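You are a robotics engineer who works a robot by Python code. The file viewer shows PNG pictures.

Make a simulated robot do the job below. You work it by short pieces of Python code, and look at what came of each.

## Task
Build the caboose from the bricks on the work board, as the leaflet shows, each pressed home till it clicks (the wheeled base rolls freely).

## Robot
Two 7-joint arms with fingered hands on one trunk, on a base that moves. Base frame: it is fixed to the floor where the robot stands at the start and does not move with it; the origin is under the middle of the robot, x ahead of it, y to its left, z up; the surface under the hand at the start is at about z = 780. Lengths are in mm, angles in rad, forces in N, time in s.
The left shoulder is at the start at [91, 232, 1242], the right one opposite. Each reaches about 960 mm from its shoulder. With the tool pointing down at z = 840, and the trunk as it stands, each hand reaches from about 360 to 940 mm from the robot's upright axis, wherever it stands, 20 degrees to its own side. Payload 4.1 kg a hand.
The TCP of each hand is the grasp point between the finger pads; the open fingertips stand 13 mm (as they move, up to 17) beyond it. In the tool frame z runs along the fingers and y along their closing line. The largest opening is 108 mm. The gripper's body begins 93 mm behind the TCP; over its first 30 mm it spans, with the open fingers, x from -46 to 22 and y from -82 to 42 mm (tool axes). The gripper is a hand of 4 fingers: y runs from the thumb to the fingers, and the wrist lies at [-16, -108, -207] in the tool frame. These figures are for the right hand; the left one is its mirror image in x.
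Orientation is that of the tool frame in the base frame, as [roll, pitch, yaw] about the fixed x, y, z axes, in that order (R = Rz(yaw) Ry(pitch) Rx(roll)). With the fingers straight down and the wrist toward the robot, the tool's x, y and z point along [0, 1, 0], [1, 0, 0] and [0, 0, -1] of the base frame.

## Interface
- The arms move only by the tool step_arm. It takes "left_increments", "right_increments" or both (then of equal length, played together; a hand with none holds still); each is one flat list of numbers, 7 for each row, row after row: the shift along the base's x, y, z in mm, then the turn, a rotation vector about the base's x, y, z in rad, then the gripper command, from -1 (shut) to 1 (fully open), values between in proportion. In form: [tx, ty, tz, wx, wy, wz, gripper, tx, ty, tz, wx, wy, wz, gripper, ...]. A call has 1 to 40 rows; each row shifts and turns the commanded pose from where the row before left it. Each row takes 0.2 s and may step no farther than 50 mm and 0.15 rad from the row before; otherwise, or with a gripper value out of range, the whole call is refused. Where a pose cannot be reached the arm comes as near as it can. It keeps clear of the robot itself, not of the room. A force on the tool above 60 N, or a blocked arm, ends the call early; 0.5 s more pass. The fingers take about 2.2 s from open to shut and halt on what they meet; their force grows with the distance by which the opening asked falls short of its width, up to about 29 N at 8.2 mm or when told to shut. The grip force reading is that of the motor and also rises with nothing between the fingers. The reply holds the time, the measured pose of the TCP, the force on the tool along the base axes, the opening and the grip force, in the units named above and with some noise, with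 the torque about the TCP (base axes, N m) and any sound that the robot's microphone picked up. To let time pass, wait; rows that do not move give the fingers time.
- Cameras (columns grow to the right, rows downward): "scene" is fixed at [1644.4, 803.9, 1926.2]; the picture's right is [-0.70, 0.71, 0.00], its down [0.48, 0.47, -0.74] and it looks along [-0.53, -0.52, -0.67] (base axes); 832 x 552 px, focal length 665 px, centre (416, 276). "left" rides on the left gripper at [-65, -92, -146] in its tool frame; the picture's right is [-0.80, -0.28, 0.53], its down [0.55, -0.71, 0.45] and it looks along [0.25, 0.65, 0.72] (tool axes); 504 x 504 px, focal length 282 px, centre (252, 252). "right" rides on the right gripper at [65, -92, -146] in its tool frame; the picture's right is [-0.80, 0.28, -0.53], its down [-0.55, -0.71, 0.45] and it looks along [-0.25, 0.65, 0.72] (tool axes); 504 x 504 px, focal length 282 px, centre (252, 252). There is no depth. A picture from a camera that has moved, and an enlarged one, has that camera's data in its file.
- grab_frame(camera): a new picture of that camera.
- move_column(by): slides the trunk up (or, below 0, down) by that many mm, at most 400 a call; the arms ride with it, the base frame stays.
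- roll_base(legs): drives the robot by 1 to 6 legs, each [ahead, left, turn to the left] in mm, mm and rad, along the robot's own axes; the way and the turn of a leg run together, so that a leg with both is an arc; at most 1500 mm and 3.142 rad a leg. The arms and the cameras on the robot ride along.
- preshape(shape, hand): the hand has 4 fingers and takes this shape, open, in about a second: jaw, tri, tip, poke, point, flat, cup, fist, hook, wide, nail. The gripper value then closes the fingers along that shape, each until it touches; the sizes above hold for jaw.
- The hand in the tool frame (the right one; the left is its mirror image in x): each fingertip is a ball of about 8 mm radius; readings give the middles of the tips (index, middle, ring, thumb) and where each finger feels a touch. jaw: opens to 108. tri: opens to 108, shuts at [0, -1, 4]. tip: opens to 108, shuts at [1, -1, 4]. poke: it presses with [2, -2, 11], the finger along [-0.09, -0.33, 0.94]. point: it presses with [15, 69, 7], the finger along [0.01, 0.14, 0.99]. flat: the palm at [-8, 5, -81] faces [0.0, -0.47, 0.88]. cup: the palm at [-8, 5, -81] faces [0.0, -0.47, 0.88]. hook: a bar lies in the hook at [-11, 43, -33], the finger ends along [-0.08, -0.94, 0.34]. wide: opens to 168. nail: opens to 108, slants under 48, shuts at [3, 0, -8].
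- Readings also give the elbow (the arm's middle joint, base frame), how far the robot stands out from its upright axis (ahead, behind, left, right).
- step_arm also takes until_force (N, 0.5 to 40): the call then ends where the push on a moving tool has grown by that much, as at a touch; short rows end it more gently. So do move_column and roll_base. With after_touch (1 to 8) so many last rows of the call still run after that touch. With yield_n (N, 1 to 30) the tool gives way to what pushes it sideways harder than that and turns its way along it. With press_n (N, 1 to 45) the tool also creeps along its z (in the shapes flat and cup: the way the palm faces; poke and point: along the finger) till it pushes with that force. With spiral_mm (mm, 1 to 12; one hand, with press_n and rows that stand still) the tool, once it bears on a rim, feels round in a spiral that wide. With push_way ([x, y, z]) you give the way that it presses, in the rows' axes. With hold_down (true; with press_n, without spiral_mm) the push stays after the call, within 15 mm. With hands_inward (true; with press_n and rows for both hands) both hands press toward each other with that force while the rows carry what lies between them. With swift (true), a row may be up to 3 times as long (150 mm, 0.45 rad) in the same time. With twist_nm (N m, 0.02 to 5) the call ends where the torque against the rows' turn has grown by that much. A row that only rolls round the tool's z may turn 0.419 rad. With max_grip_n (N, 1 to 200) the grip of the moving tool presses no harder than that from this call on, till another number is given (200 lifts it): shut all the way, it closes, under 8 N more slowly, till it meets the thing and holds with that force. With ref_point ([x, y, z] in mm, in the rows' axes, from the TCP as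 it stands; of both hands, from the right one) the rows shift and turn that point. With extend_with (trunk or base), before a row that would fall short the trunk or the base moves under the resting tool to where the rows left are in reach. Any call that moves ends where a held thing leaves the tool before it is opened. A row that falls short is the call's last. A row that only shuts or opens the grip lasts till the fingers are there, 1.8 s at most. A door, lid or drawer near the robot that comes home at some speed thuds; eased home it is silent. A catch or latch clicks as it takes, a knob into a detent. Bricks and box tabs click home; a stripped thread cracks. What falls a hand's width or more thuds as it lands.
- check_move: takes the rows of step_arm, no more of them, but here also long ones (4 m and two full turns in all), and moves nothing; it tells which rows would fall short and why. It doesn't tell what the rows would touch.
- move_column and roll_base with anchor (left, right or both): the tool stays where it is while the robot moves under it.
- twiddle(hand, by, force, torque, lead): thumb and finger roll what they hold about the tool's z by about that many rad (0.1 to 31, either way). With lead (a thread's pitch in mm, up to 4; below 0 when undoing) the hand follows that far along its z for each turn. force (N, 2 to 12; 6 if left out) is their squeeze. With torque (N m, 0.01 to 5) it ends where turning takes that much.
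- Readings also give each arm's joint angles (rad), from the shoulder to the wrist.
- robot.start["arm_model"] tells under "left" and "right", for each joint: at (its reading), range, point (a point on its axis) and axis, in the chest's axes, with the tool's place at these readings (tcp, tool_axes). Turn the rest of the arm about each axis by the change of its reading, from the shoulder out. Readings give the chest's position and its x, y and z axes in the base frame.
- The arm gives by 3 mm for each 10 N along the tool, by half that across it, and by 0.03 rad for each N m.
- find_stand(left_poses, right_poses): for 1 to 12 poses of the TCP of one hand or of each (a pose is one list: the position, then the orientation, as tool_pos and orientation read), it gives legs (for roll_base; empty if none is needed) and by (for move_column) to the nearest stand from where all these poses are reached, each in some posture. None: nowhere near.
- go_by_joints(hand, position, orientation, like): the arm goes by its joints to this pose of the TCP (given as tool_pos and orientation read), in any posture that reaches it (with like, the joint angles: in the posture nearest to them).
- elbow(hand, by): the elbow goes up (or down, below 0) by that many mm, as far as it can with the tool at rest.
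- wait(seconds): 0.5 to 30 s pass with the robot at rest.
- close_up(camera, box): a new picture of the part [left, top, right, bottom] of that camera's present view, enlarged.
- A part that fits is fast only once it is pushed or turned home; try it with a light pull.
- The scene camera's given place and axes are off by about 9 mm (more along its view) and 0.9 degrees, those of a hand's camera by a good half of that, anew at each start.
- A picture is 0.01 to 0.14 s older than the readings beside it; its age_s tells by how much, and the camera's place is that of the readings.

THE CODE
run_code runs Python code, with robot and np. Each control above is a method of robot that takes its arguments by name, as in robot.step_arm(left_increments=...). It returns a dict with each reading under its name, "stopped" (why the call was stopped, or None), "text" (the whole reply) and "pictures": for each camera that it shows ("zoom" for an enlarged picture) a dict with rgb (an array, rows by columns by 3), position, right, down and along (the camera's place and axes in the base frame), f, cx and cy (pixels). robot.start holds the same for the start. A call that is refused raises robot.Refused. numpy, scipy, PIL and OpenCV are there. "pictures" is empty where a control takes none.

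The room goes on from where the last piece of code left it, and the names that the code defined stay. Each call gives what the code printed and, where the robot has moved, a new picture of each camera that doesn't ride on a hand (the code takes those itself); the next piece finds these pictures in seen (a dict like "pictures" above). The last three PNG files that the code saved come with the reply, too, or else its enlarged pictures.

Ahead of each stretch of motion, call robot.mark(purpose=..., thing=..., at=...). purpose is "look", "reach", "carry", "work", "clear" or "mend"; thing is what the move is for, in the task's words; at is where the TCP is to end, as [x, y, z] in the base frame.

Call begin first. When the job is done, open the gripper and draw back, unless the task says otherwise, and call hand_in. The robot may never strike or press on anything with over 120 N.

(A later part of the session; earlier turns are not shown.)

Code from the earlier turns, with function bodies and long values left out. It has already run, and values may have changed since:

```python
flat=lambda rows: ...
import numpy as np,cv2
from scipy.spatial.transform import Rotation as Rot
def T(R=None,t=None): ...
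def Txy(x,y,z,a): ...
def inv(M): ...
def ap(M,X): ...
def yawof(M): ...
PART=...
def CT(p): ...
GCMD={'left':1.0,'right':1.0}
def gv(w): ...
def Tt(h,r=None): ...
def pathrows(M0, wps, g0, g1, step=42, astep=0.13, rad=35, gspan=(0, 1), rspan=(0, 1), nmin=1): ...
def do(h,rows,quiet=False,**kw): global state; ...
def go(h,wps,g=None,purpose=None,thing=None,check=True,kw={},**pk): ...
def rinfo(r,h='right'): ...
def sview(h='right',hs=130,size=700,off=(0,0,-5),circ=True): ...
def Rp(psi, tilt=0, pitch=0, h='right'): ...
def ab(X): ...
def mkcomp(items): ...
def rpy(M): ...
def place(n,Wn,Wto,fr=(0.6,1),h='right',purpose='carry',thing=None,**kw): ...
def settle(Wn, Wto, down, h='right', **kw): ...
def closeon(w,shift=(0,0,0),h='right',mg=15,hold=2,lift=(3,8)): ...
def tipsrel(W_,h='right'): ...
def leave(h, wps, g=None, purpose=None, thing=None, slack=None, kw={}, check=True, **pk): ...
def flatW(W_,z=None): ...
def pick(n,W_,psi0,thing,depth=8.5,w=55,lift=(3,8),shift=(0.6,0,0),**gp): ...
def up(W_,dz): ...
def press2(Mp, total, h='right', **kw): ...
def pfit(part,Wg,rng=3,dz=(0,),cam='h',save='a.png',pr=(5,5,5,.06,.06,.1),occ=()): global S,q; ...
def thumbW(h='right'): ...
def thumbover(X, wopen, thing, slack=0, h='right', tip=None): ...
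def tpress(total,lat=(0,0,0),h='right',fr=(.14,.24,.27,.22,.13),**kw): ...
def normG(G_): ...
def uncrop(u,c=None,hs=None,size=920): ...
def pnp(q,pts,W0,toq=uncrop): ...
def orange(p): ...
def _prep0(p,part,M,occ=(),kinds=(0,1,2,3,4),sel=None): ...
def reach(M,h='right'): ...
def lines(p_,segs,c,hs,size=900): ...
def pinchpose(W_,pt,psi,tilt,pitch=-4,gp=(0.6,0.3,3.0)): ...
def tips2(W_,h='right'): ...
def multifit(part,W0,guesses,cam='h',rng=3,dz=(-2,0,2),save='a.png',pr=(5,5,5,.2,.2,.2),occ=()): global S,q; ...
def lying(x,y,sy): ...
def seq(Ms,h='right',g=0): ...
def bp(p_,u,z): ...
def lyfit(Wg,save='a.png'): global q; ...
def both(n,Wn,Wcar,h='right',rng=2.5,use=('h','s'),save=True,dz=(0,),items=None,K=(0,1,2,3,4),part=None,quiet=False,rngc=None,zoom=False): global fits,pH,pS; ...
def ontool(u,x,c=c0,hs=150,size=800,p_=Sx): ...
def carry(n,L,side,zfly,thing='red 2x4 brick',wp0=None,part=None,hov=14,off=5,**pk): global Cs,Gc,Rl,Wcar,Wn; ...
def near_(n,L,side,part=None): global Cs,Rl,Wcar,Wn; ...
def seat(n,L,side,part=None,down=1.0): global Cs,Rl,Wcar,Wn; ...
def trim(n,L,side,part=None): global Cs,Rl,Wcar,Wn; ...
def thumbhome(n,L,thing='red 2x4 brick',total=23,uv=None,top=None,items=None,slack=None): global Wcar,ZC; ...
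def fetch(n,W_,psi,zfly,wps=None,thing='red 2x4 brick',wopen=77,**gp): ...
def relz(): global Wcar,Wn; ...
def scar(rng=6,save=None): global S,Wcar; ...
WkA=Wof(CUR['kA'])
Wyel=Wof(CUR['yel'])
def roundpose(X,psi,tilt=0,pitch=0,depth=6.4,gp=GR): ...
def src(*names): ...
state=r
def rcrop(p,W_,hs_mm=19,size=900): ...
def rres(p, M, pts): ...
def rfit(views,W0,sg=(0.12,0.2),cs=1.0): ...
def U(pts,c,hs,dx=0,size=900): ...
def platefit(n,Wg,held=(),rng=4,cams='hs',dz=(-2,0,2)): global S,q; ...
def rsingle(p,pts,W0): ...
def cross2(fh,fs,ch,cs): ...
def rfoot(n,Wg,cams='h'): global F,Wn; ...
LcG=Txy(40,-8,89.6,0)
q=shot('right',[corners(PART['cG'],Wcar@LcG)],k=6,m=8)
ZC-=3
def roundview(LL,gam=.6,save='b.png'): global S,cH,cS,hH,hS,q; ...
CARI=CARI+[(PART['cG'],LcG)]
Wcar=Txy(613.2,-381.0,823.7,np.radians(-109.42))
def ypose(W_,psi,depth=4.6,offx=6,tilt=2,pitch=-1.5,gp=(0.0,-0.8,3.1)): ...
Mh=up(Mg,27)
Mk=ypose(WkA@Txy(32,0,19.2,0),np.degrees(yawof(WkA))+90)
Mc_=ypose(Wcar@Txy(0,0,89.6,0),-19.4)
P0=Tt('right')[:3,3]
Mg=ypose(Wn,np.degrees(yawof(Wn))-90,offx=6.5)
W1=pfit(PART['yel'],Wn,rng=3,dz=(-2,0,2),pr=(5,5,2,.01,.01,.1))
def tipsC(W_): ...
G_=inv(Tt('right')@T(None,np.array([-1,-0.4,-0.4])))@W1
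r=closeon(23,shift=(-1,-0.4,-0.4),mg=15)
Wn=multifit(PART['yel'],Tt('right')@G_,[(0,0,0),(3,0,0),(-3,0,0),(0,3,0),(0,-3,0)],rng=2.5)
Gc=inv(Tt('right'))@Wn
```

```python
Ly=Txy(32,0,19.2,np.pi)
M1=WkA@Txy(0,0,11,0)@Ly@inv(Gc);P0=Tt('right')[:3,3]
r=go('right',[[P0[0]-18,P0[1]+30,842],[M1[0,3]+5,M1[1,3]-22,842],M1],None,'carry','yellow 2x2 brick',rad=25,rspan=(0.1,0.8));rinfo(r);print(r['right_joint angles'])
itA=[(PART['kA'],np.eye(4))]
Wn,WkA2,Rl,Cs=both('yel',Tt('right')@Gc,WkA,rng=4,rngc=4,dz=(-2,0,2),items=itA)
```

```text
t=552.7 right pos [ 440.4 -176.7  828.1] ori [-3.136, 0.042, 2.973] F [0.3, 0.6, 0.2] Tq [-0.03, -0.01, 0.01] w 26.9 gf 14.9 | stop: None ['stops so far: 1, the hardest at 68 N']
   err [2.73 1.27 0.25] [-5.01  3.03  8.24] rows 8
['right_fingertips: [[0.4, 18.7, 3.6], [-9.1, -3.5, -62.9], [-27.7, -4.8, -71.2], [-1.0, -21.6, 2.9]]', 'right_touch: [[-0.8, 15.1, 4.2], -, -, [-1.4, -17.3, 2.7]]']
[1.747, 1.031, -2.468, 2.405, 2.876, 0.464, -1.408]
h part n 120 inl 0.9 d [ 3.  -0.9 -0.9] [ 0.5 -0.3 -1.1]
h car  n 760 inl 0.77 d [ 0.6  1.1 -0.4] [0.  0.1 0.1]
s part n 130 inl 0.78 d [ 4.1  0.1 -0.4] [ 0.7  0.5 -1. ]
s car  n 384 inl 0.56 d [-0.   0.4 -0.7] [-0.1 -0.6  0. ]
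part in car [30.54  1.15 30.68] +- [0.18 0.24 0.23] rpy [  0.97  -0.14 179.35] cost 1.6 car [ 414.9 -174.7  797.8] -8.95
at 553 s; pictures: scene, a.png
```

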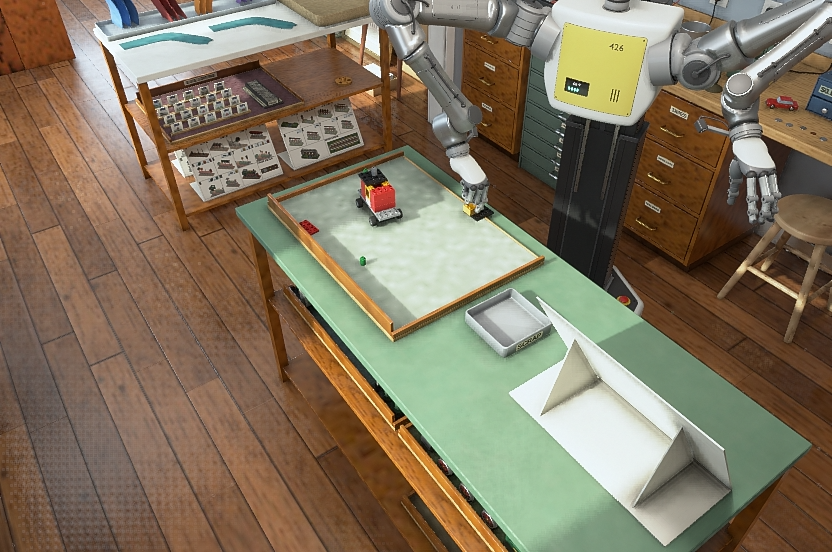

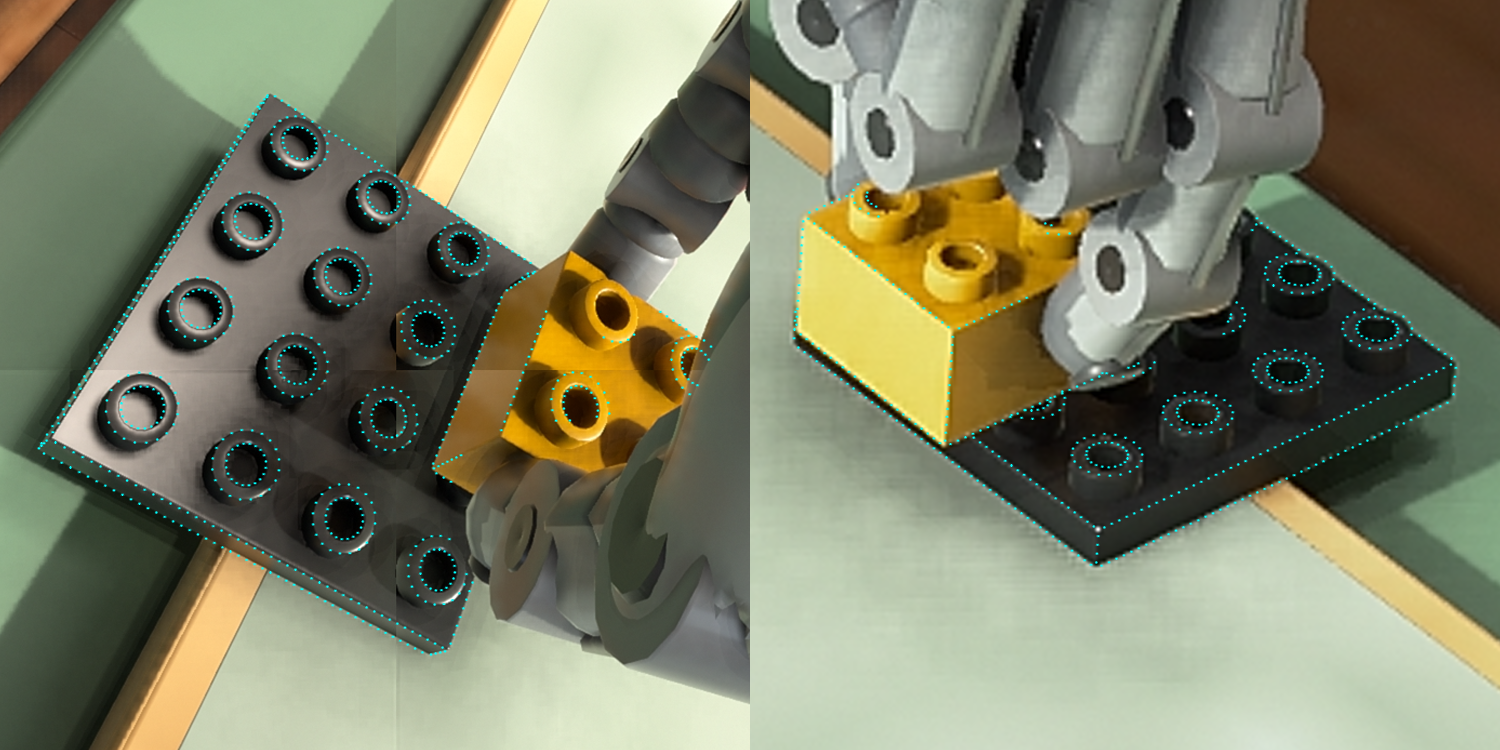

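```python
robot.mark(purpose='work',thing='yellow 2x2 brick',at=[float(v) for v in Tt('right')[:3,3]-[0,0,11]])
Wn=place('yel',Wn,WkA2@Txy(0.2,0,6.2,0)@Ly,fr=(0.5,0.85,1))
Wn,WkA2,Rl,Cs=both('yel',Wn,WkA2,rng=3,rngc=3,dz=(-2,0,2),items=itA)
e=inv(Ly)@Rl;print(np.round(e[:3,3],2),rpy(e),tipsC(CT(pH)@inv(Cs[0])@Wn) if 0 else tips2(Wn))
```

```text
t=553.8 right pos [ 441.3 -178.4  822.5] ori [3.13, 0.043, 2.98] F [0.5, -0.2, 0.3] Tq [-0.02, -0.02, -0.01] w 27.0 gf 14.3 | stop: None ['stops so far: 1, the hardest at 68 N']
['right_fingertips: [[0.4, 18.7, 3.6], [-9.1, -3.5, -62.9], [-27.7, -4.8, -71.2], [-1.0, -21.6, 2.9]]', 'right_touch: [[-0.6, 15.3, 3.8], -, -, [-0.8, -16.6, 3.0]]']
h part n 120 inl 0.88 d [-2.5  0.   0.2] [-0.2 -0.3  0.2]
h car  n 753 inl 0.78 d [ 1.  -0.8  0.3] [ 0.1  0.1 -0. ]
s part n 141 inl 0.79 d [ 1.7  2.4 -2.7] [0.4 0.7 0.2]
s car  n 379 inl 0.59 d [-0.6 -0.7 -0.8] [ 0.  -0.6  0.1]
part in car [32.91  0.28 25.52] +- [0.18 0.24 0.22] rpy [  0.23  -0.02 179.98] cost 2.2 car [ 415.3 -175.2  797.8] -9.04
[-0.91 -0.28  6.32] [ 0.23 -0.02 -0.02] [[6.9, -19.4, -4.2], [5.6, 20.9, -4.1]]
at 554 s; pictures: scene, a.png
```

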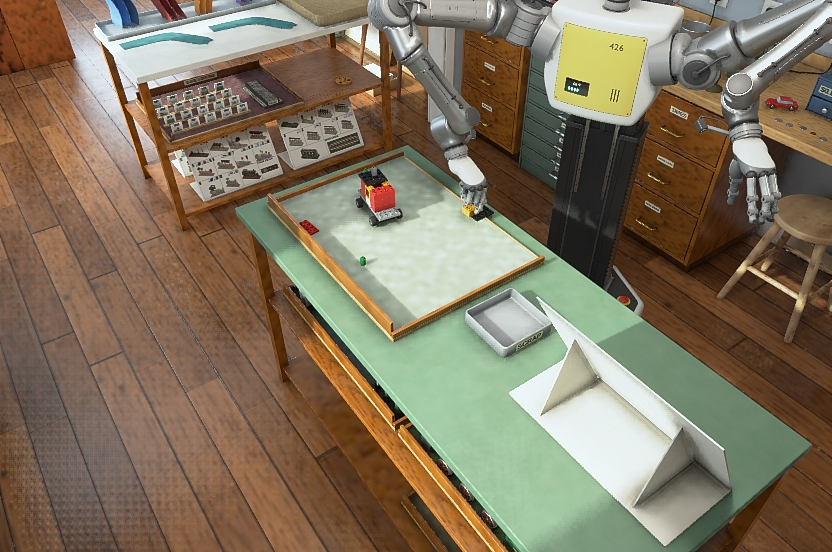

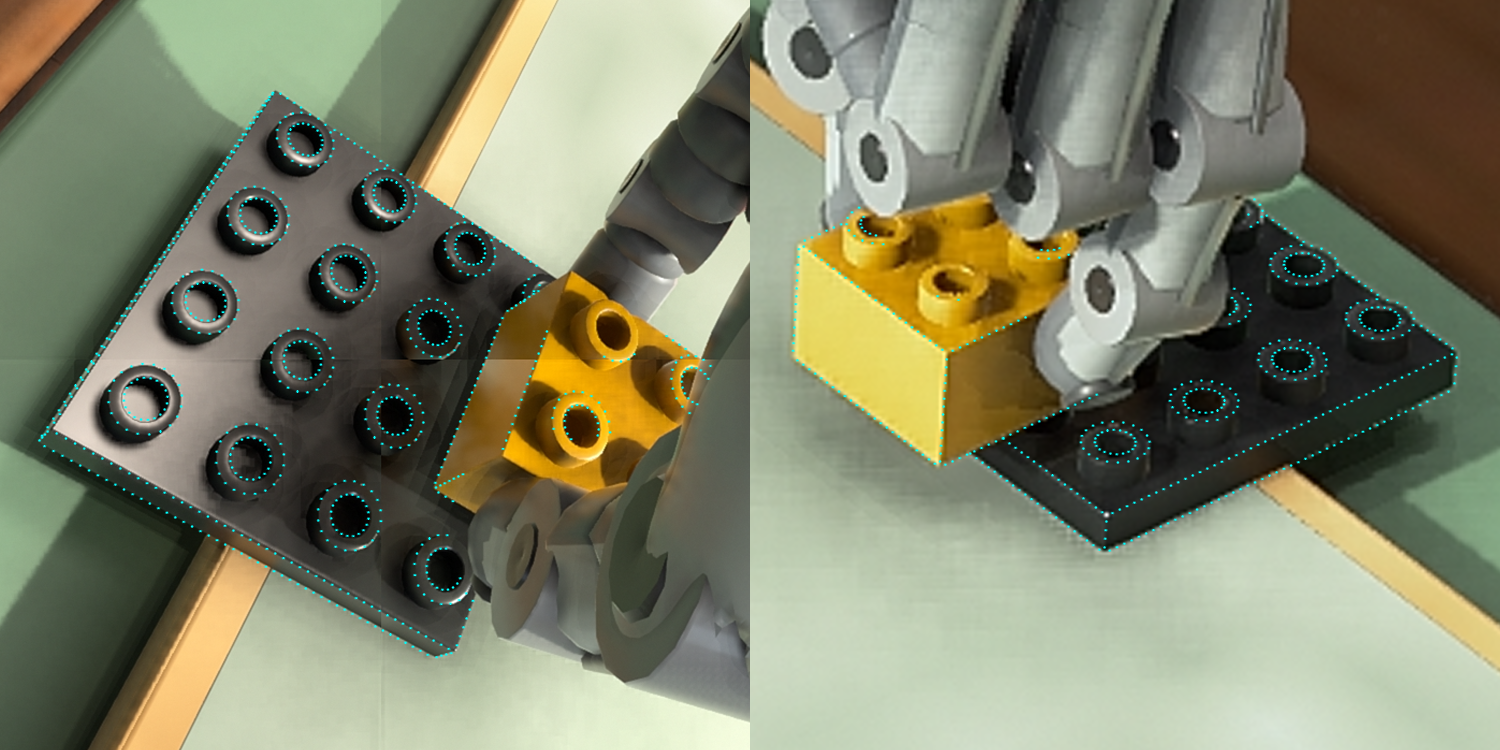

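```python
Wn=settle(Wn,WkA2@Txy(0.2,0,0,0)@Ly,2.5)
Wn,WkA2,Rl,Cs=both('yel',up(Wn,0),WkA2,rng=3,rngc=3,dz=(-2,0,2),items=itA)
e=inv(Ly)@Rl;print(np.round(e[:3,3],2),rpy(e),tips2(Wn))
```

```text
t=555.5 right pos [ 441.9 -177.7  816.2] ori [3.124, 0.046, 2.979] F [0.3, -1.4, 6.2] Tq [-0.04, 0.02, 0.0] w 27.3 gf 14.9 | stop: None ['stops so far: 1, the hardest at 68 N']
['right_fingertips: [[0.4, 18.7, 3.6], [-9.1, -3.5, -62.9], [-27.7, -4.8, -71.2], [-1.0, -21.6, 2.9]]', 'right_touch: [[-0.2, 15.0, 4.9], -, -, [-0.8, -17.7, 4.1]]']
h part n 93 inl 0.83 d [0.5 1.1 0.5] [-0.5 -0.6  0.1]
h car  n 727 inl 0.77 d [ 0.1 -0.4  0.7] [0.2 0.1 0.1]
s part n 122 inl 0.82 d [1.7 0.4 0.8] [ 0.1 -0.1  0.4]
s car  n 334 inl 0.56 d [-1.1 -0.2 -0.6] [ 0.1 -0.4  0.2]
part in car [32.24 -0.01 19.83] +- [0.2  0.25 0.22] rpy [  -0.13   -0.3  -179.84] cost 1.7 car [ 415.  -175.2  797.8] -9.01
[-0.24  0.01  0.63] [-0.13 -0.3   0.16] [[5.3, -20.6, -4.9], [4.3, 19.8, -4.7]]
at 555 s; pictures: scene, a.png
```

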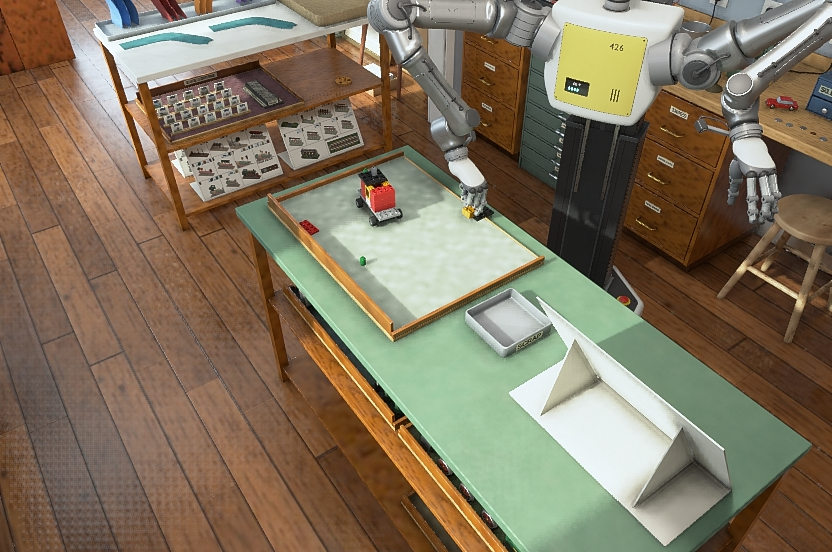

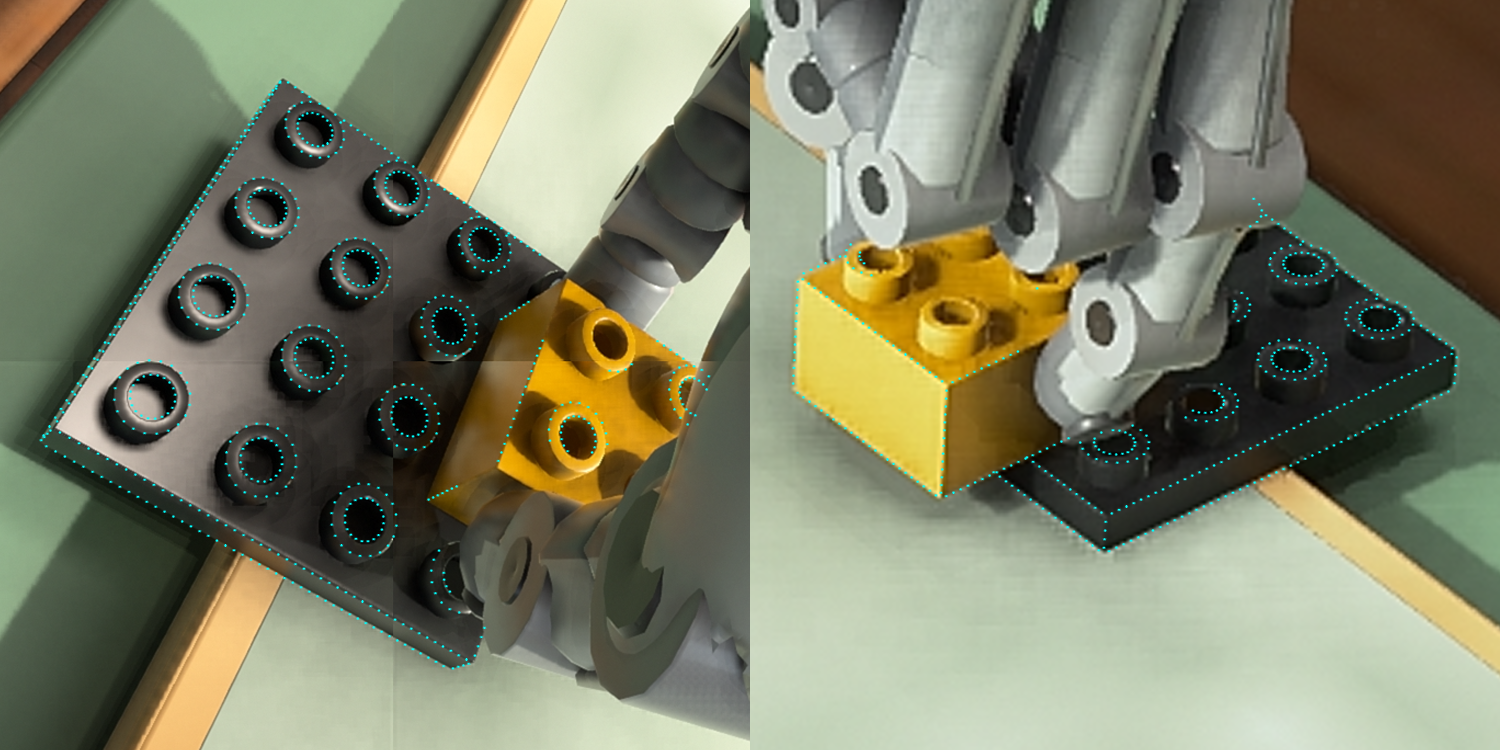

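```python
g=GCMD['right']
r=do('right',[[0,0,-1.2,0,0,0,g],[0,0,-0.8,0,0,0,g]]);rinfo(r)
Wn,WkA2,Rl,Cs=both('yel',WkA2@Ly,WkA2,rng=2,rngc=2,dz=(-1,0,1),items=itA)
e=inv(Ly)@Rl;print(np.round(e[:3,3],2),rpy(e),tips2(Wn))
```

```text
t=556.4 right pos [ 441.8 -177.9  815.9] ori [3.125, 0.049, 2.981] F [2.2, 0.2, 9.0] Tq [-0.13, 0.01, 0.04] w 27.8 gf 15.5 | stop: None ['heard: click', 'stops so far: 1, the hardest at 68 N']
['right_fingertips: [[0.0, 20.4, 4.4], [-9.1, -3.5, -62.9], [-27.7, -4.8, -71.2], [-1.0, -21.6, 2.9]]', 'right_touch: [[-0.5, 14.8, 4.9], -, -, [-0.4, -19.4, 6.3]]']
h part n 92 inl 0.82 d [-1.3 -0.4 -0.2] [-0.9 -0.2 -0.2]
h car  n 724 inl 0.78 d [ 0.4 -0.4  0.7] [0.1 0.1 0.1]
s part n 123 inl 0.83 d [ 0.5 -0.5  0.4] [-0.   0.7  0.1]
s car  n 310 inl 0.58 d [-0.8 -0.1 -0.6] [ 0.1 -0.4  0.2]
part in car [32.13  0.05 19.68] +- [0.2  0.25 0.22] rpy [ -0.14   0.11 179.99] cost 2.3 car [ 415.  -175.3  797.9] -9.01
[-0.13 -0.05  0.48] [-0.14  0.11 -0.01] [[4.9, -22.1, -5.8], [4.1, 20.0, -4.8]]
at 556 s; pictures: scene, a.png
```

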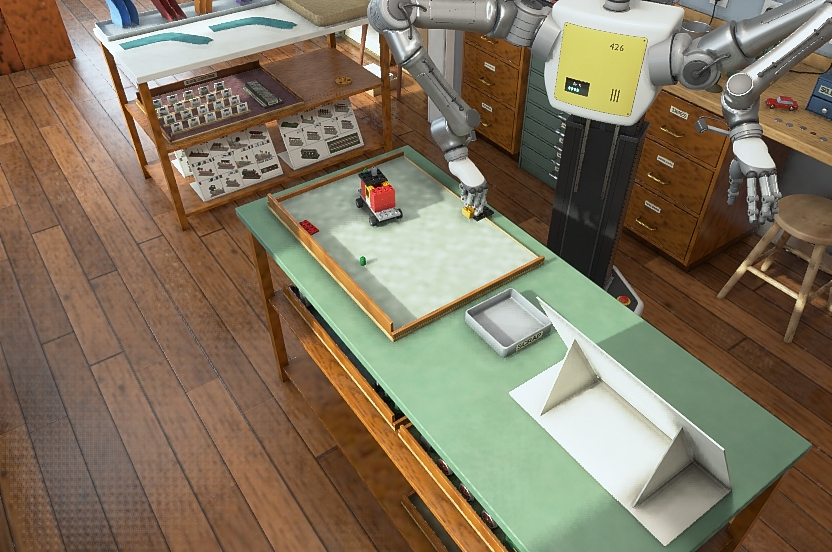

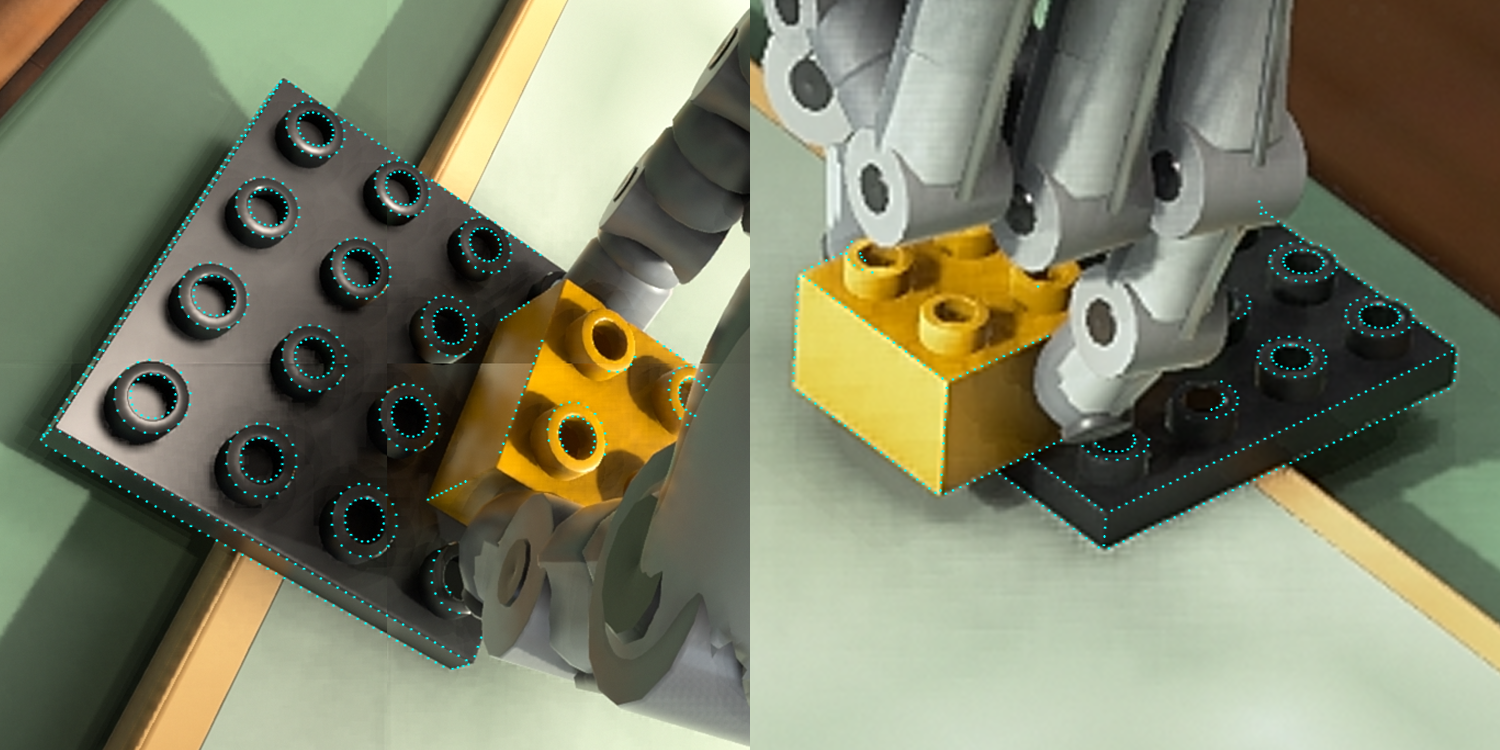

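```python
Gp=inv(Tt('right'))@WkA2;g=GCMD['right']
kAc=mkcomp([(PART['kA'],np.eye(4)),(PART['yel'],Ly)])
robot.mark(purpose='carry',thing='black 4x4 plate with the yellow brick',at=[float(v) for v in Tt('right')[:3,3]+[36,-8,22]])
r=do('right',[[0,0,4,0,0,0,g],[1,0,6,0,0,0,g],[10,-2,8,0,0,0,g],[16,-4,6,0,0,0,g],[9,-2,2,0,0,0,g]]);rinfo(r)
Wn=multifit(kAc,Tt('right')@Gp,[(0,0,0),(3,0,0),(-3,0,0),(0,3,0),(0,-3,0),(0,-6,0)],rng=3)
Gc=inv(Tt('right'))@Wn;print(tipsC(Wn@Ly))
sview('right',160,circ=False).save('b.png')
```

```text
t=557.9 right pos [ 475.9 -186.5  838.7] ori [3.122, 0.045, 2.98] F [0.8, -0.4, 0.1] Tq [0.01, -0.04, 0.02] w 27.4 gf 15.2 | stop: None ['stops so far: 1, the hardest at 68 N']
['right_fingertips: [[0.0, 19.0, 3.8], [-9.1, -3.5, -62.9], [-27.7, -4.8, -71.2], [-1.0, -21.6, 2.9]]', 'right_touch: [[0.2, 14.2, 3.9], -, -, [-1.1, -15.6, 3.1]]']
[(0.76, (3, 0, 0)), (0.76, (-3, 0, 0)), (0.76, (0, 3, 0)), (0.76, (0, -3, 0))] n 724 [ 451.8 -184.1  821.9] [-0.14 -0.53 -8.89] tips [[24.6, 20.4, 13.2], [25.3, -20.2, 13.3]]
[[6.2, -20.8, -5.0], [5.5, 19.8, -5.0]]
at 558 s; pictures: scene, a.png, b.png
```

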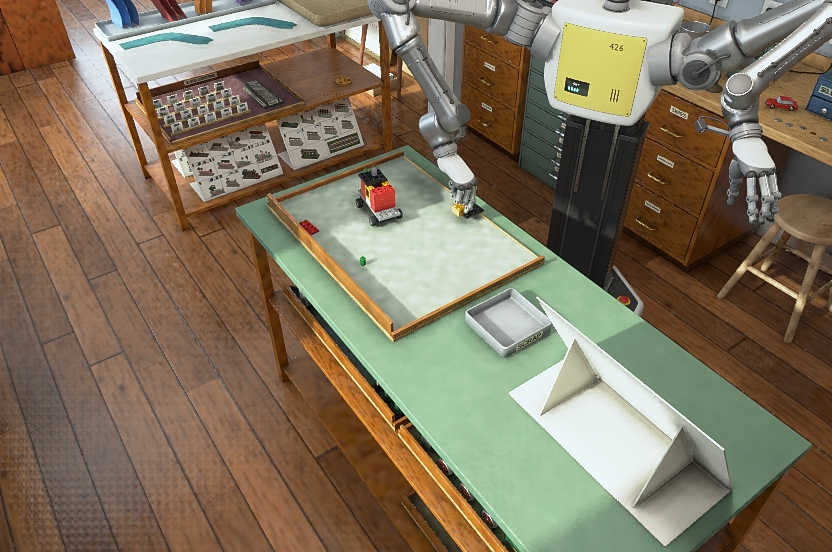

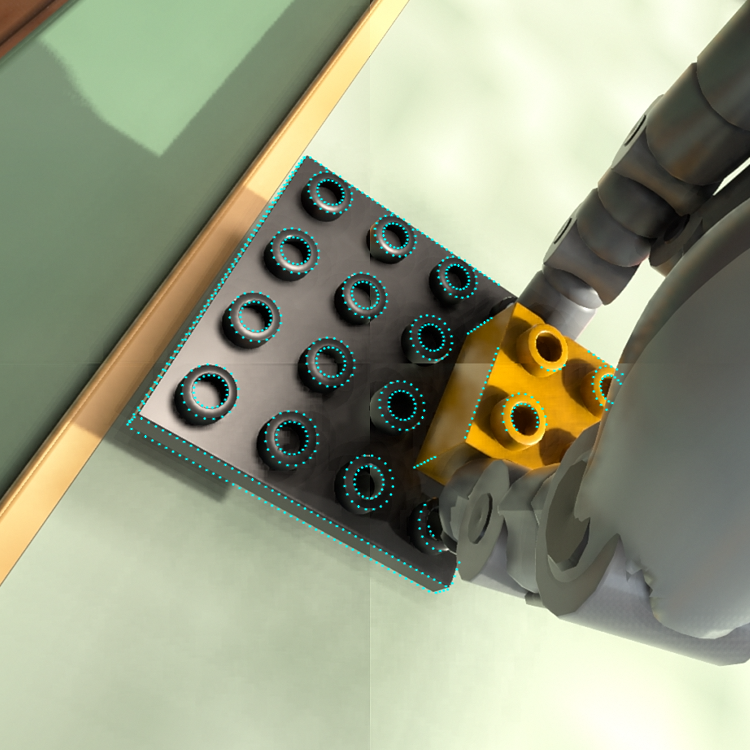

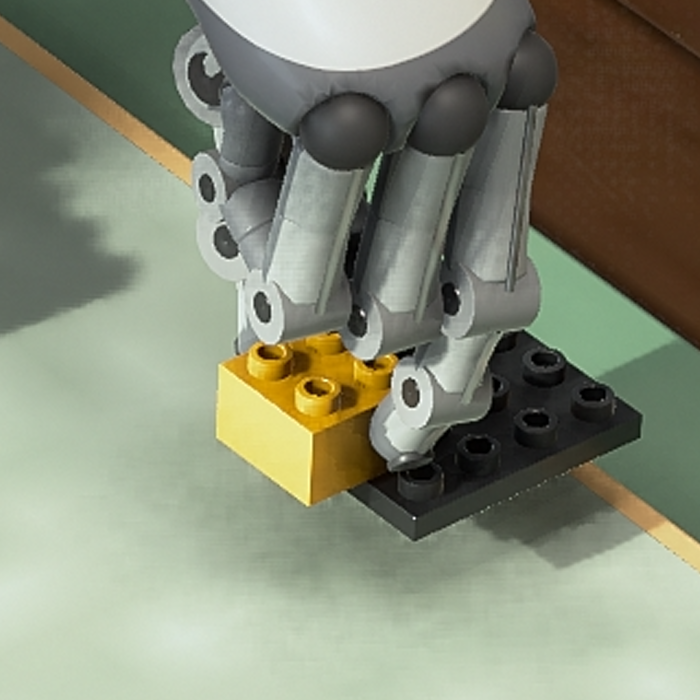

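```python
scar()
L=Txy(-32,0,70.4,0)
M1=Wcar@Txy(-5,0,13,0)@L@inv(Gc);P0=Tt('right')[:3,3];print(M1[:3,3],rpy(M1))
r=go('right',[[535,-215,915],M1[:3,3]-Wcar[:3,0]*45-Wcar[:3,1]*10+[0,0,16],M1],None,'carry','black 4x4 plate with the yellow brick',rad=40,rspan=(0.03,0.85),astep=0.11);rinfo(r);print(r['right_joint angles'])
Wn,Wcar,Rl,Cs=both('kA',Tt('right')@Gc,Wcar,rngc=4,rng=4,dz=(-2,0,2),part=kAc)
```

```text
car 2748 0.62 [ 612.7 -382.1  822.3] [  -0.06   -0.19 -109.35]
[ 618.88 -369.61  923.71] [178.74   2.05  70.28]
Traceback (most recent call last):
  File "code324", line 4, in <module>
    r=go('right',[[535,-215,915],M1[:3,3]-Wcar[:3,0]*45-Wcar[:3,1]*10+[0,0,16],M1],None,'carry','black 4x4 plate with the yellow brick',rad=40,rspan=(0.03,0.85),astep=0.11);rinfo(r);print(r['right_joint angles'])
  File "code20", line 36, in go
    if 'every row is in reach' not in t: raise RuntimeError(t)
                                         ^^^^^^^^^^^^^^^^^^^^^
RuntimeError: right hand would fall short: row 5, 6, 7, 8, 9, 10, 11, 12, 13, 14, 15, 16, 17, 18 (row 5: joint 3, 5 at its end (1 is at the shoulder); short by 15.0 mm and 0.105 rad; another posture of the arm reaches the last pose; with extend_with the robot looks for a place from which the rows are in reach)
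right fingertips at the last pose, as now bent (base frame): [[636.0, -377.0, 919.0], [612.0, -375.0, 986.0], [604.0, -391.0, 995.0], [597.0, -364.0, 920.0]]
at 558 s; pictures: scene, 2421_zoom.png
```

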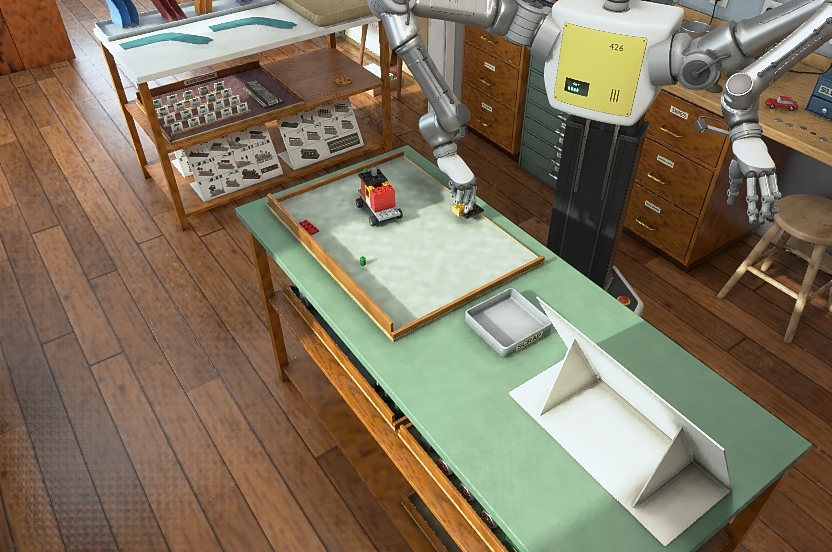

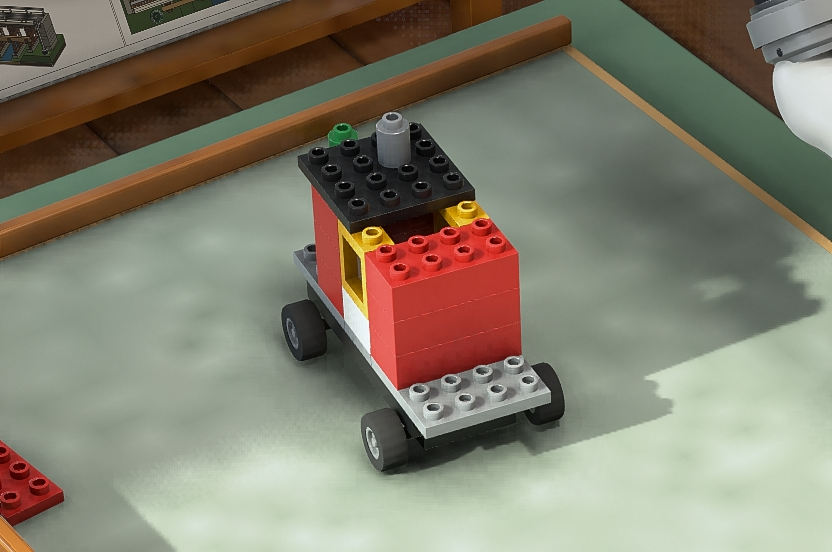

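```python
print(state['right_joint angles'],[j['range'] for j in robot.start['arm_model']['right']['joints']] if 'joints' in robot.start['arm_model']['right'] else robot.start['arm_model']['right'].keys())
def tryp(wps,**pk):
    rows=pathrows(Tt('right'),wps,GCMD['right'],GCMD['right'],**pk);return len(rows),robot.check_move(right_increments=flat(rows))['text'].split('\n')[0][:150]
for w1 in([535,-215,915],[520,-270,925],[540,-300,935]):
  for w2 in (M1[:3,3]-Wcar[:3,0]*45-Wcar[:3,1]*10+[0,0,20],M1[:3,3]-Wcar[:3,0]*20-Wcar[:3,1]*5+[0,0,32]):
    for rs in((0.2,0.9),(0.35,0.9),(0.5,0.92)):
        print(w1,np.round(w2),rs,tryp([w1,w2,M1],rad=40,rspan=rs,astep=0.13))
```

```text
[1.785, 1.107, -2.477, 2.337, 2.796, 0.328, -1.358] dict_keys(['at', 'range', 'point', 'axis', 'slides', 'tcp', 'tool_axes'])
[535, -215, 915] [ 624. -324.  944.] (0.2, 0.9) (22, 'right hand would fall short: row 7, 8, 9, 10, 11, 12, 13, 14, 15, 16, 17, 18, 19 (row 7: joint 3, 5 at its end (1 is at the shoulder); short by 13.0 m')
[535, -215, 915] [ 624. -324.  944.] (0.35, 0.9) (27, 'right hand would fall short: row 11, 12, 13, 14, 15, 16, 17, 18, 19, 20, 21, 22, 23, 24 (row 11: joint 3, 5 at its end (1 is at the shoulder); short b')
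[535, -215, 915] [ 624. -324.  944.] (0.5, 0.92) (34, 'right hand would fall short: row 18 (row 18: joint 3 at its end (1 is at the shoulder); short by 6.0 mm and 0.07 rad; another posture of the arm reach')
[535, -215, 915] [ 621. -349.  956.] (0.2, 0.9) (22, 'right hand would fall short: row 7, 8, 9, 10, 11, 12, 13, 14, 15, 16, 17, 18, 19 (row 7: joint 3, 5 at its end (1 is at the shoulder); short by 14.0 m')
[535, -215, 915] [ 621. -349.  956.] (0.35, 0.9) (27, 'right hand would fall short: row 11, 12, 13, 14, 15, 16, 17, 18, 19, 20, 21, 22, 23 (row 11: joint 3, 5 at its end (1 is at the shoulder); short by 11')
[535, -215, 915] [ 621. -349.  956.] (0.5, 0.92) (34, 'right hand would fall short: row 18 (row 18: joint 3 at its end (1 is at the shoulder); short by 8.0 mm and 0.105 rad; another posture of the arm reac')
[520, -270, 925] [ 624. -324.  944.] (0.2, 0.9) (22, 'right hand would fall short: row 6, 7, 8, 9, 10, 11, 12, 13, 14, 15, 16, 17, 18, 19 (row 6: joint 3, 5 at its end (1 is at the shoulder); short by 6.0')
[520, -270, 925] [ 624. -324.  944.] (0.35, 0.9) (27, 'right hand would fall short: row 9, 10, 11, 12, 13, 14, 15, 16, 17, 18, 19, 20, 21, 22, 23 (row 9: joint 3, 5 at its end (1 is at the shoulder); short')
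[520, -270, 925] [ 624. -324.  944.] (0.5, 0.92) (34, 'right hand would fall short: row 11, 13, 15, 18, 19, 20, 21, 22, 23, 24, 25, 26, 27, 28, 29, 30 (row 11: joint 3, 5 at its end (1 is at the shoulder);')
[520, -270, 925] [ 621. -349.  956.] (0.2, 0.9) (22, 'right hand would fall short: row 6, 7, 8, 9, 10, 11, 12, 13, 14, 15, 16, 17, 18, 19 (row 6: joint 3, 5 at its end (1 is at the shoulder); short by 6.0')
[520, -270, 925] [ 621. -349.  956.] (0.35, 0.9) (27, 'right hand would fall short: row 9, 10, 11, 12, 13, 14, 15, 16, 17, 18, 19, 20, 21, 22, 23 (row 9: joint 3, 5 at its end (1 is at the shoulder); short')
[520, -270, 925] [ 621. -349.  956.] (0.5, 0.92) (34, 'right hand would fall short: row 11, 13, 15, 18, 19, 20, 21, 22, 23, 24, 25, 26, 27, 28, 29, 30 (row 11: joint 3, 5 at its end (1 is at the shoulder);')
[540, -300, 935] [ 624. -324.  944.] (0.2, 0.9) (22, 'right hand would fall short: row 7, 8, 9, 10, 11, 12, 13, 14, 15, 16, 17, 18, 19 (row 7: joint 3, 5 at its end (1 is at the shoulder); short by 16.0 m')
[540, -300, 935] [ 624. -324.  944.] (0.35, 0.9) (27, 'right hand would fall short: row 10, 11, 12, 13, 14, 15, 16, 17, 18, 19, 20, 21, 22, 23 (row 10: joint 3, 5 at its end (1 is at the shoulder); short b')
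[540, -300, 935] [ 624. -324.  944.] (0.5, 0.92) (34, 'right hand would fall short: row 12, 14, 16, 18, 19, 20, 21, 22, 23, 24, 25, 26, 27, 28, 29, 30 (row 12: joint 3, 5 at its end (1 is at the shoulder);')
[540, -300, 935] [ 621. -349.  956.] (0.2, 0.9) (22, 'right hand would fall short: row 7, 8, 9, 10, 11, 12, 13, 14, 15, 16, 17, 18, 19 (row 7: joint 3, 5 at its end (1 is at the shoulder); short by 15.0 m')
[540, -300, 935] [ 621. -349.  956.] (0.35, 0.9) (27, 'right hand would fall short: row 10, 11, 12, 13, 14, 15, 16, 17, 18, 19, 20, 21, 22, 23 (row 10: joint 3, 5 at its end (1 is at the shoulder); short b')
[540, -300, 935] [ 621. -349.  956.] (0.5, 0.92) (34, 'right hand would fall short: row 12, 14, 16, 18, 19, 20, 21, 22, 23, 24, 25, 26, 27, 28, 29, 30 (row 12: joint 3, 5 at its end (1 is at the shoulder);')
at 558 s; pictures: scene
```

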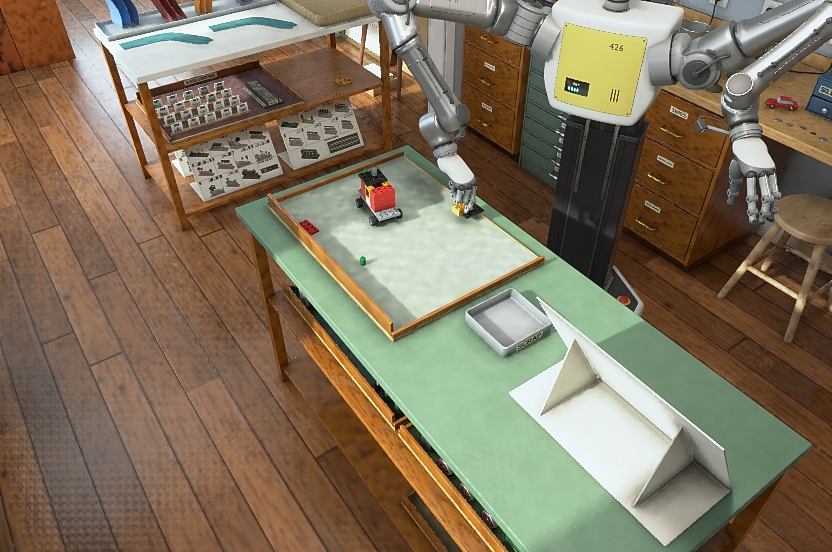

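```python
print(np.round(robot.start['arm_model']['right']['range'],2).tolist())
from scipy.interpolate import CubicSpline,PchipInterpolator
def smoothrows(M0,Ms,g0,g1=None,step=40,astep=0.13,gspan=(0,1),nmin=4):
    # smooth path through full poses
    g1=g0 if g1 is None else g1;A=[M0]+list(Ms);R0=M0[:3,:3]
    X=np.array([np.r_[M[:3,3],Rot.from_matrix(M[:3,:3]@R0.T).as_rotvec()] for M in A])
    ds=[max(np.linalg.norm(b[:3]-a[:3])/step,np.linalg.norm(b[3:]-a[3:])/astep) for a,b in zip(X[:-1],X[1:])];s=np.r_[0,np.cumsum(ds)];cs=PchipInterpolator(s,X,axis=0)
    for n in range(nmin,41):
        w=np.ones(n);w[0]=w[-1]=0.35;w[1]=w[-2]=0.75;u=np.r_[0,np.cumsum(w)]/w.sum();Y=cs(u*s[-1]);Rs=[Rot.from_rotvec(y[3:]) for y in Y];ug=np.clip((u-gspan[0])/(gspan[1]-gspan[0]),0,1)
        rows=[list(Y[i+1,:3]-Y[i,:3])+list((Rs[i+1]*Rs[i].inv()).as_rotvec())+[g0+(g1-g0)*ug[i+1]] for i in range(n)]
        if max(np.linalg.norm(r_[:3]) for r_ in rows)<=step*1.15 and max(np.linalg.norm(r_[3:6]) for r_ in rows)<=astep*1.12:break
    return rows
def chkrows(rows,h='right'): return robot.check_move(**{h+'_increments':flat(rows)})['text'].split('\n')[0]
Mpre=up(M1,22);Mpre[:3,3]-=Wcar[:3,0]*22
good=[]
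for pos in([525,-250,925],[560,-250,935],[500,-300,930]):
  for psi in(80,60):
    for ti in(-14,0,14):
      for pi_ in(-14,0,14):
        rows=smoothrows(Tt('right'),[T(Rp(psi,ti,pi_),np.array(pos,float)),Mpre,M1],GCMD['right']);t=chkrows(rows)
        if 'every row' in t:good.append((pos,psi,ti,pi_,len(rows)))
print(good)
```

```text
[[-1.15, 2.97], [-0.4, 2.57], [-2.57, 2.57], [0.03, 2.51], [-2.86, 2.86], [-2.01, 2.01], [-3.0, 3.0]]
[([525, -250, 925], 80, -14, 0, 25), ([560, -250, 935], 80, -14, -14, 27), ([560, -250, 935], 80, -14, 0, 26), ([560, -250, 935], 80, 0, 0, 26), ([560, -250, 935], 60, -14, 0, 20), ([500, -300, 930], 80, -14, -14, 27), ([500, -300, 930], 80, -14, 0, 26)]
at 558 s; pictures: scene
```

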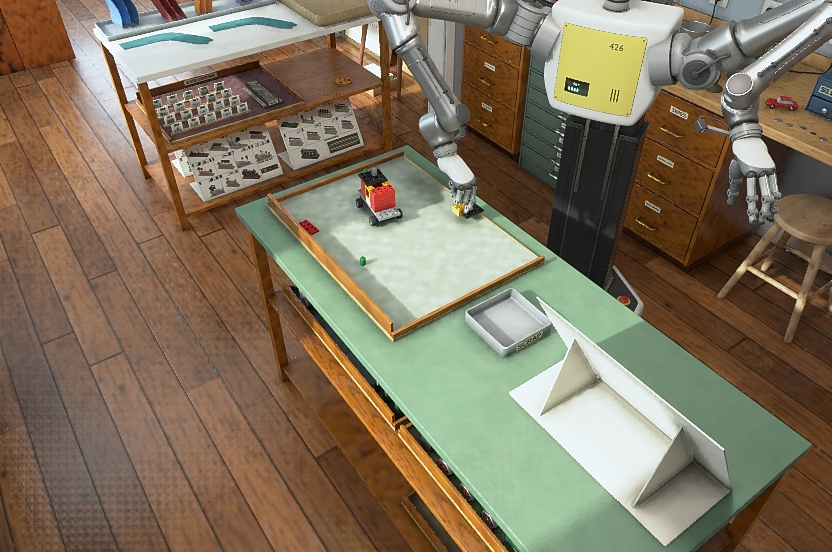

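```python
res=[]
for dp,psi,ti,pi_ in[((0,0,0),74,-16,-2),((12,0,0),74,-16,-2),((-12,0,0),74,-16,-2),((0,0,0),68,-16,-2),((0,0,0),74,-12,-2),((0,0,0),74,-20,-2),((0,0,0),74,-16,3),((0,0,0),74,-16,-7)]:
    rows=smoothrows(Tt('right'),[T(Rp(psi,ti,pi_),np.array([560,-250,935.])+dp),Mpre,M1],GCMD['right']);res.append('every row' in chkrows(rows))
print(res)
if all(res):
    rows=smoothrows(Tt('right'),[T(Rp(74,-16,-2),np.array([560,-250,935.])),Mpre,M1],GCMD['right'])
    robot.mark(purpose='carry',thing='black 4x4 plate with the yellow brick',at=[float(v) for v in M1[:3,3]])
    r=do('right',rows);rinfo(r);print(r['right_joint angles'],Tt('right')[:3,3]-M1[:3,3])
    Wn,Wcar,Rl,Cs=both('kA',Tt('right')@Gc,Wcar,rngc=4,rng=4,dz=(-2,0,2),part=kAc)
```

```text
[True, True, True, True, True, True, True, True]
t=564.1 right pos [ 619.9 -369.8  924. ] ori [3.12, 0.038, 1.229] F [-0.9, -0.6, 0.3] Tq [0.02, 0.01, 0.0] w 27.2 gf 14.6 | stop: None ['stops so far: 1, the hardest at 68 N']
['right_fingertips: [[0.0, 19.0, 3.8], [-9.1, -3.5, -62.9], [-27.7, -4.8, -71.2], [-1.0, -21.6, 2.9]]', 'right_touch: [[0.3, 15.6, 3.4], -, -, [-0.7, -15.9, 3.2]]']
[1.384, 1.623, -2.025, 2.342, 0.473, -1.131, 2.051] [ 1.02 -0.19  0.29]
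h part n 822 inl 0.85 d [-0.5 -0.9 -2.5] [-0.1 -0.5 -0.1]
h car  n 1222 inl 0.82 d [-0.2 -0.6  0.7] [ 0. -0. -0.]
s part n 1095 inl 0.54 d [ 3.1 -1.4 -6.1] [-0.1 -0.5 -0.1]
s car  n 1593 inl 0.62 d [ 1.8 -0.6 -1.9] [ 0.2 -0.3  0. ]
part in car [-37.32   0.86  80.54] +- [0.26 0.2  0.27] rpy [-0.11 -0.46  0.13] cost 1.3 car [ 613.3 -380.7  823.7] -109.43
at 564 s; pictures: scene, a.png
```

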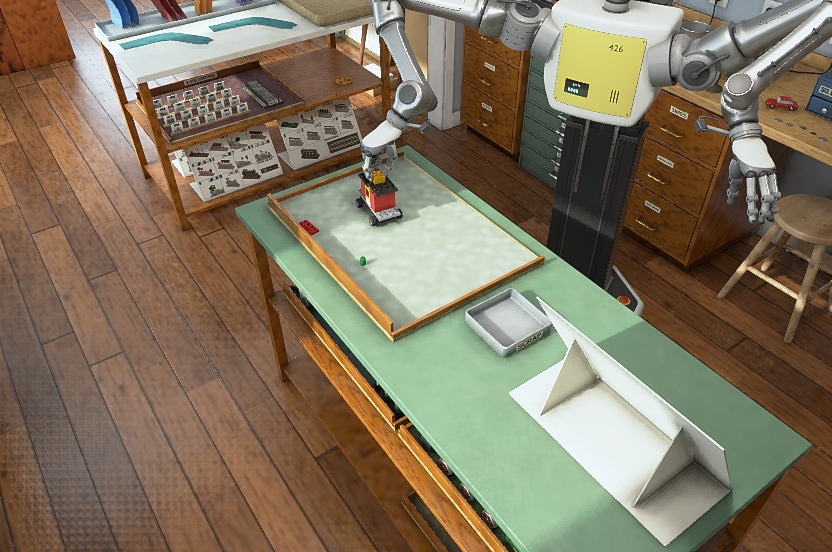

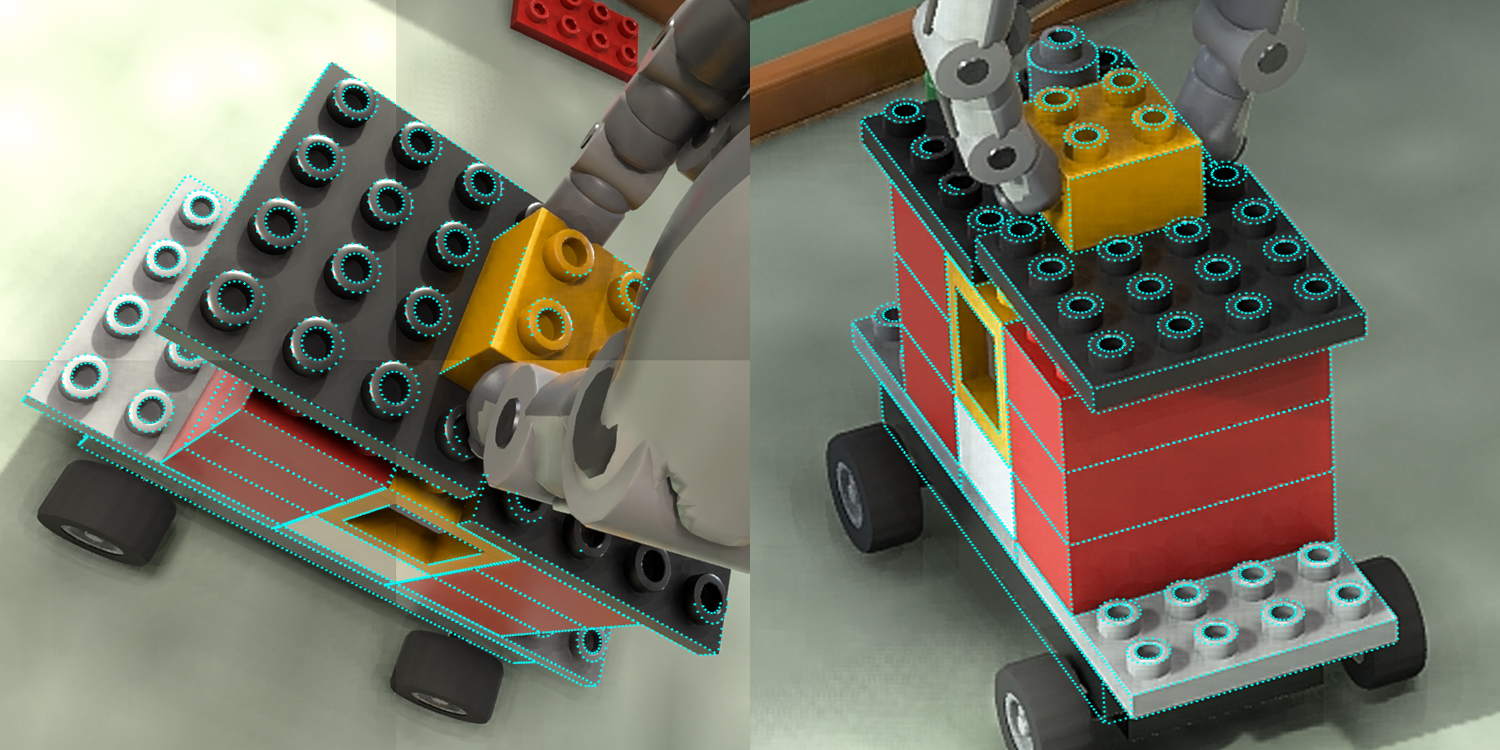

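```python
robot.mark(purpose='carry',thing='black 4x4 plate with the yellow brick',at=[float(v) for v in Tt('right')[:3,3]+Wcar[:3,0]*5-[0,0,10]])
Wn=place('kA',Wn,Wcar@Txy(-1.0,0,6.0,0)@L,fr=(0.5,0.85,1))
Wn,Wcar,Rl,Cs=both('kA',Wn,Wcar,rng=3.5,dz=(-2,0,2),part=kAc)
e=(inv(L)@Rl);print('error',np.round(e[:3,3],2),rpy(e))
```

```text
t=565.2 right pos [ 616.  -375.7  918.7] ori [3.115, 0.03, 1.221] F [0.4, 0.6, 0.2] Tq [0.0, 0.0, 0.0] w 27.2 gf 14.8 | stop: None ['stops so far: 1, the hardest at 68 N']
['right_fingertips: [[0.0, 19.0, 3.8], [-9.1, -3.5, -62.9], [-27.7, -4.8, -71.2], [-1.0, -21.6, 2.9]]', 'right_touch: [[-0.5, 15.6, 4.2], -, -, [-0.8, -15.9, 2.5]]']
h part n 822 inl 0.88 d [-1.1  0.7  2.3] [-0.3 -0.1  0. ]
h car  n 1179 inl 0.84 d [-0.2  0.1  0.7] [-0.   0.1  0.1]
s part n 1090 inl 0.56 d [ 2.7 -0.2 -1.3] [-0.1 -0.2  0.1]
s car  n 1569 inl 0.62 d [ 1.4 -0.  -1.3] [ 0.2 -0.2  0.1]
part in car [-31.42   0.22  77.03] +- [0.25 0.19 0.26] rpy [ 0.02 -0.01 -0.33] cost 1.2 car [ 613.7 -380.6  823.7] -109.4
error [0.58 0.22 6.63] [ 0.02 -0.01 -0.33]
at 565 s; pictures: scene, a.png
```

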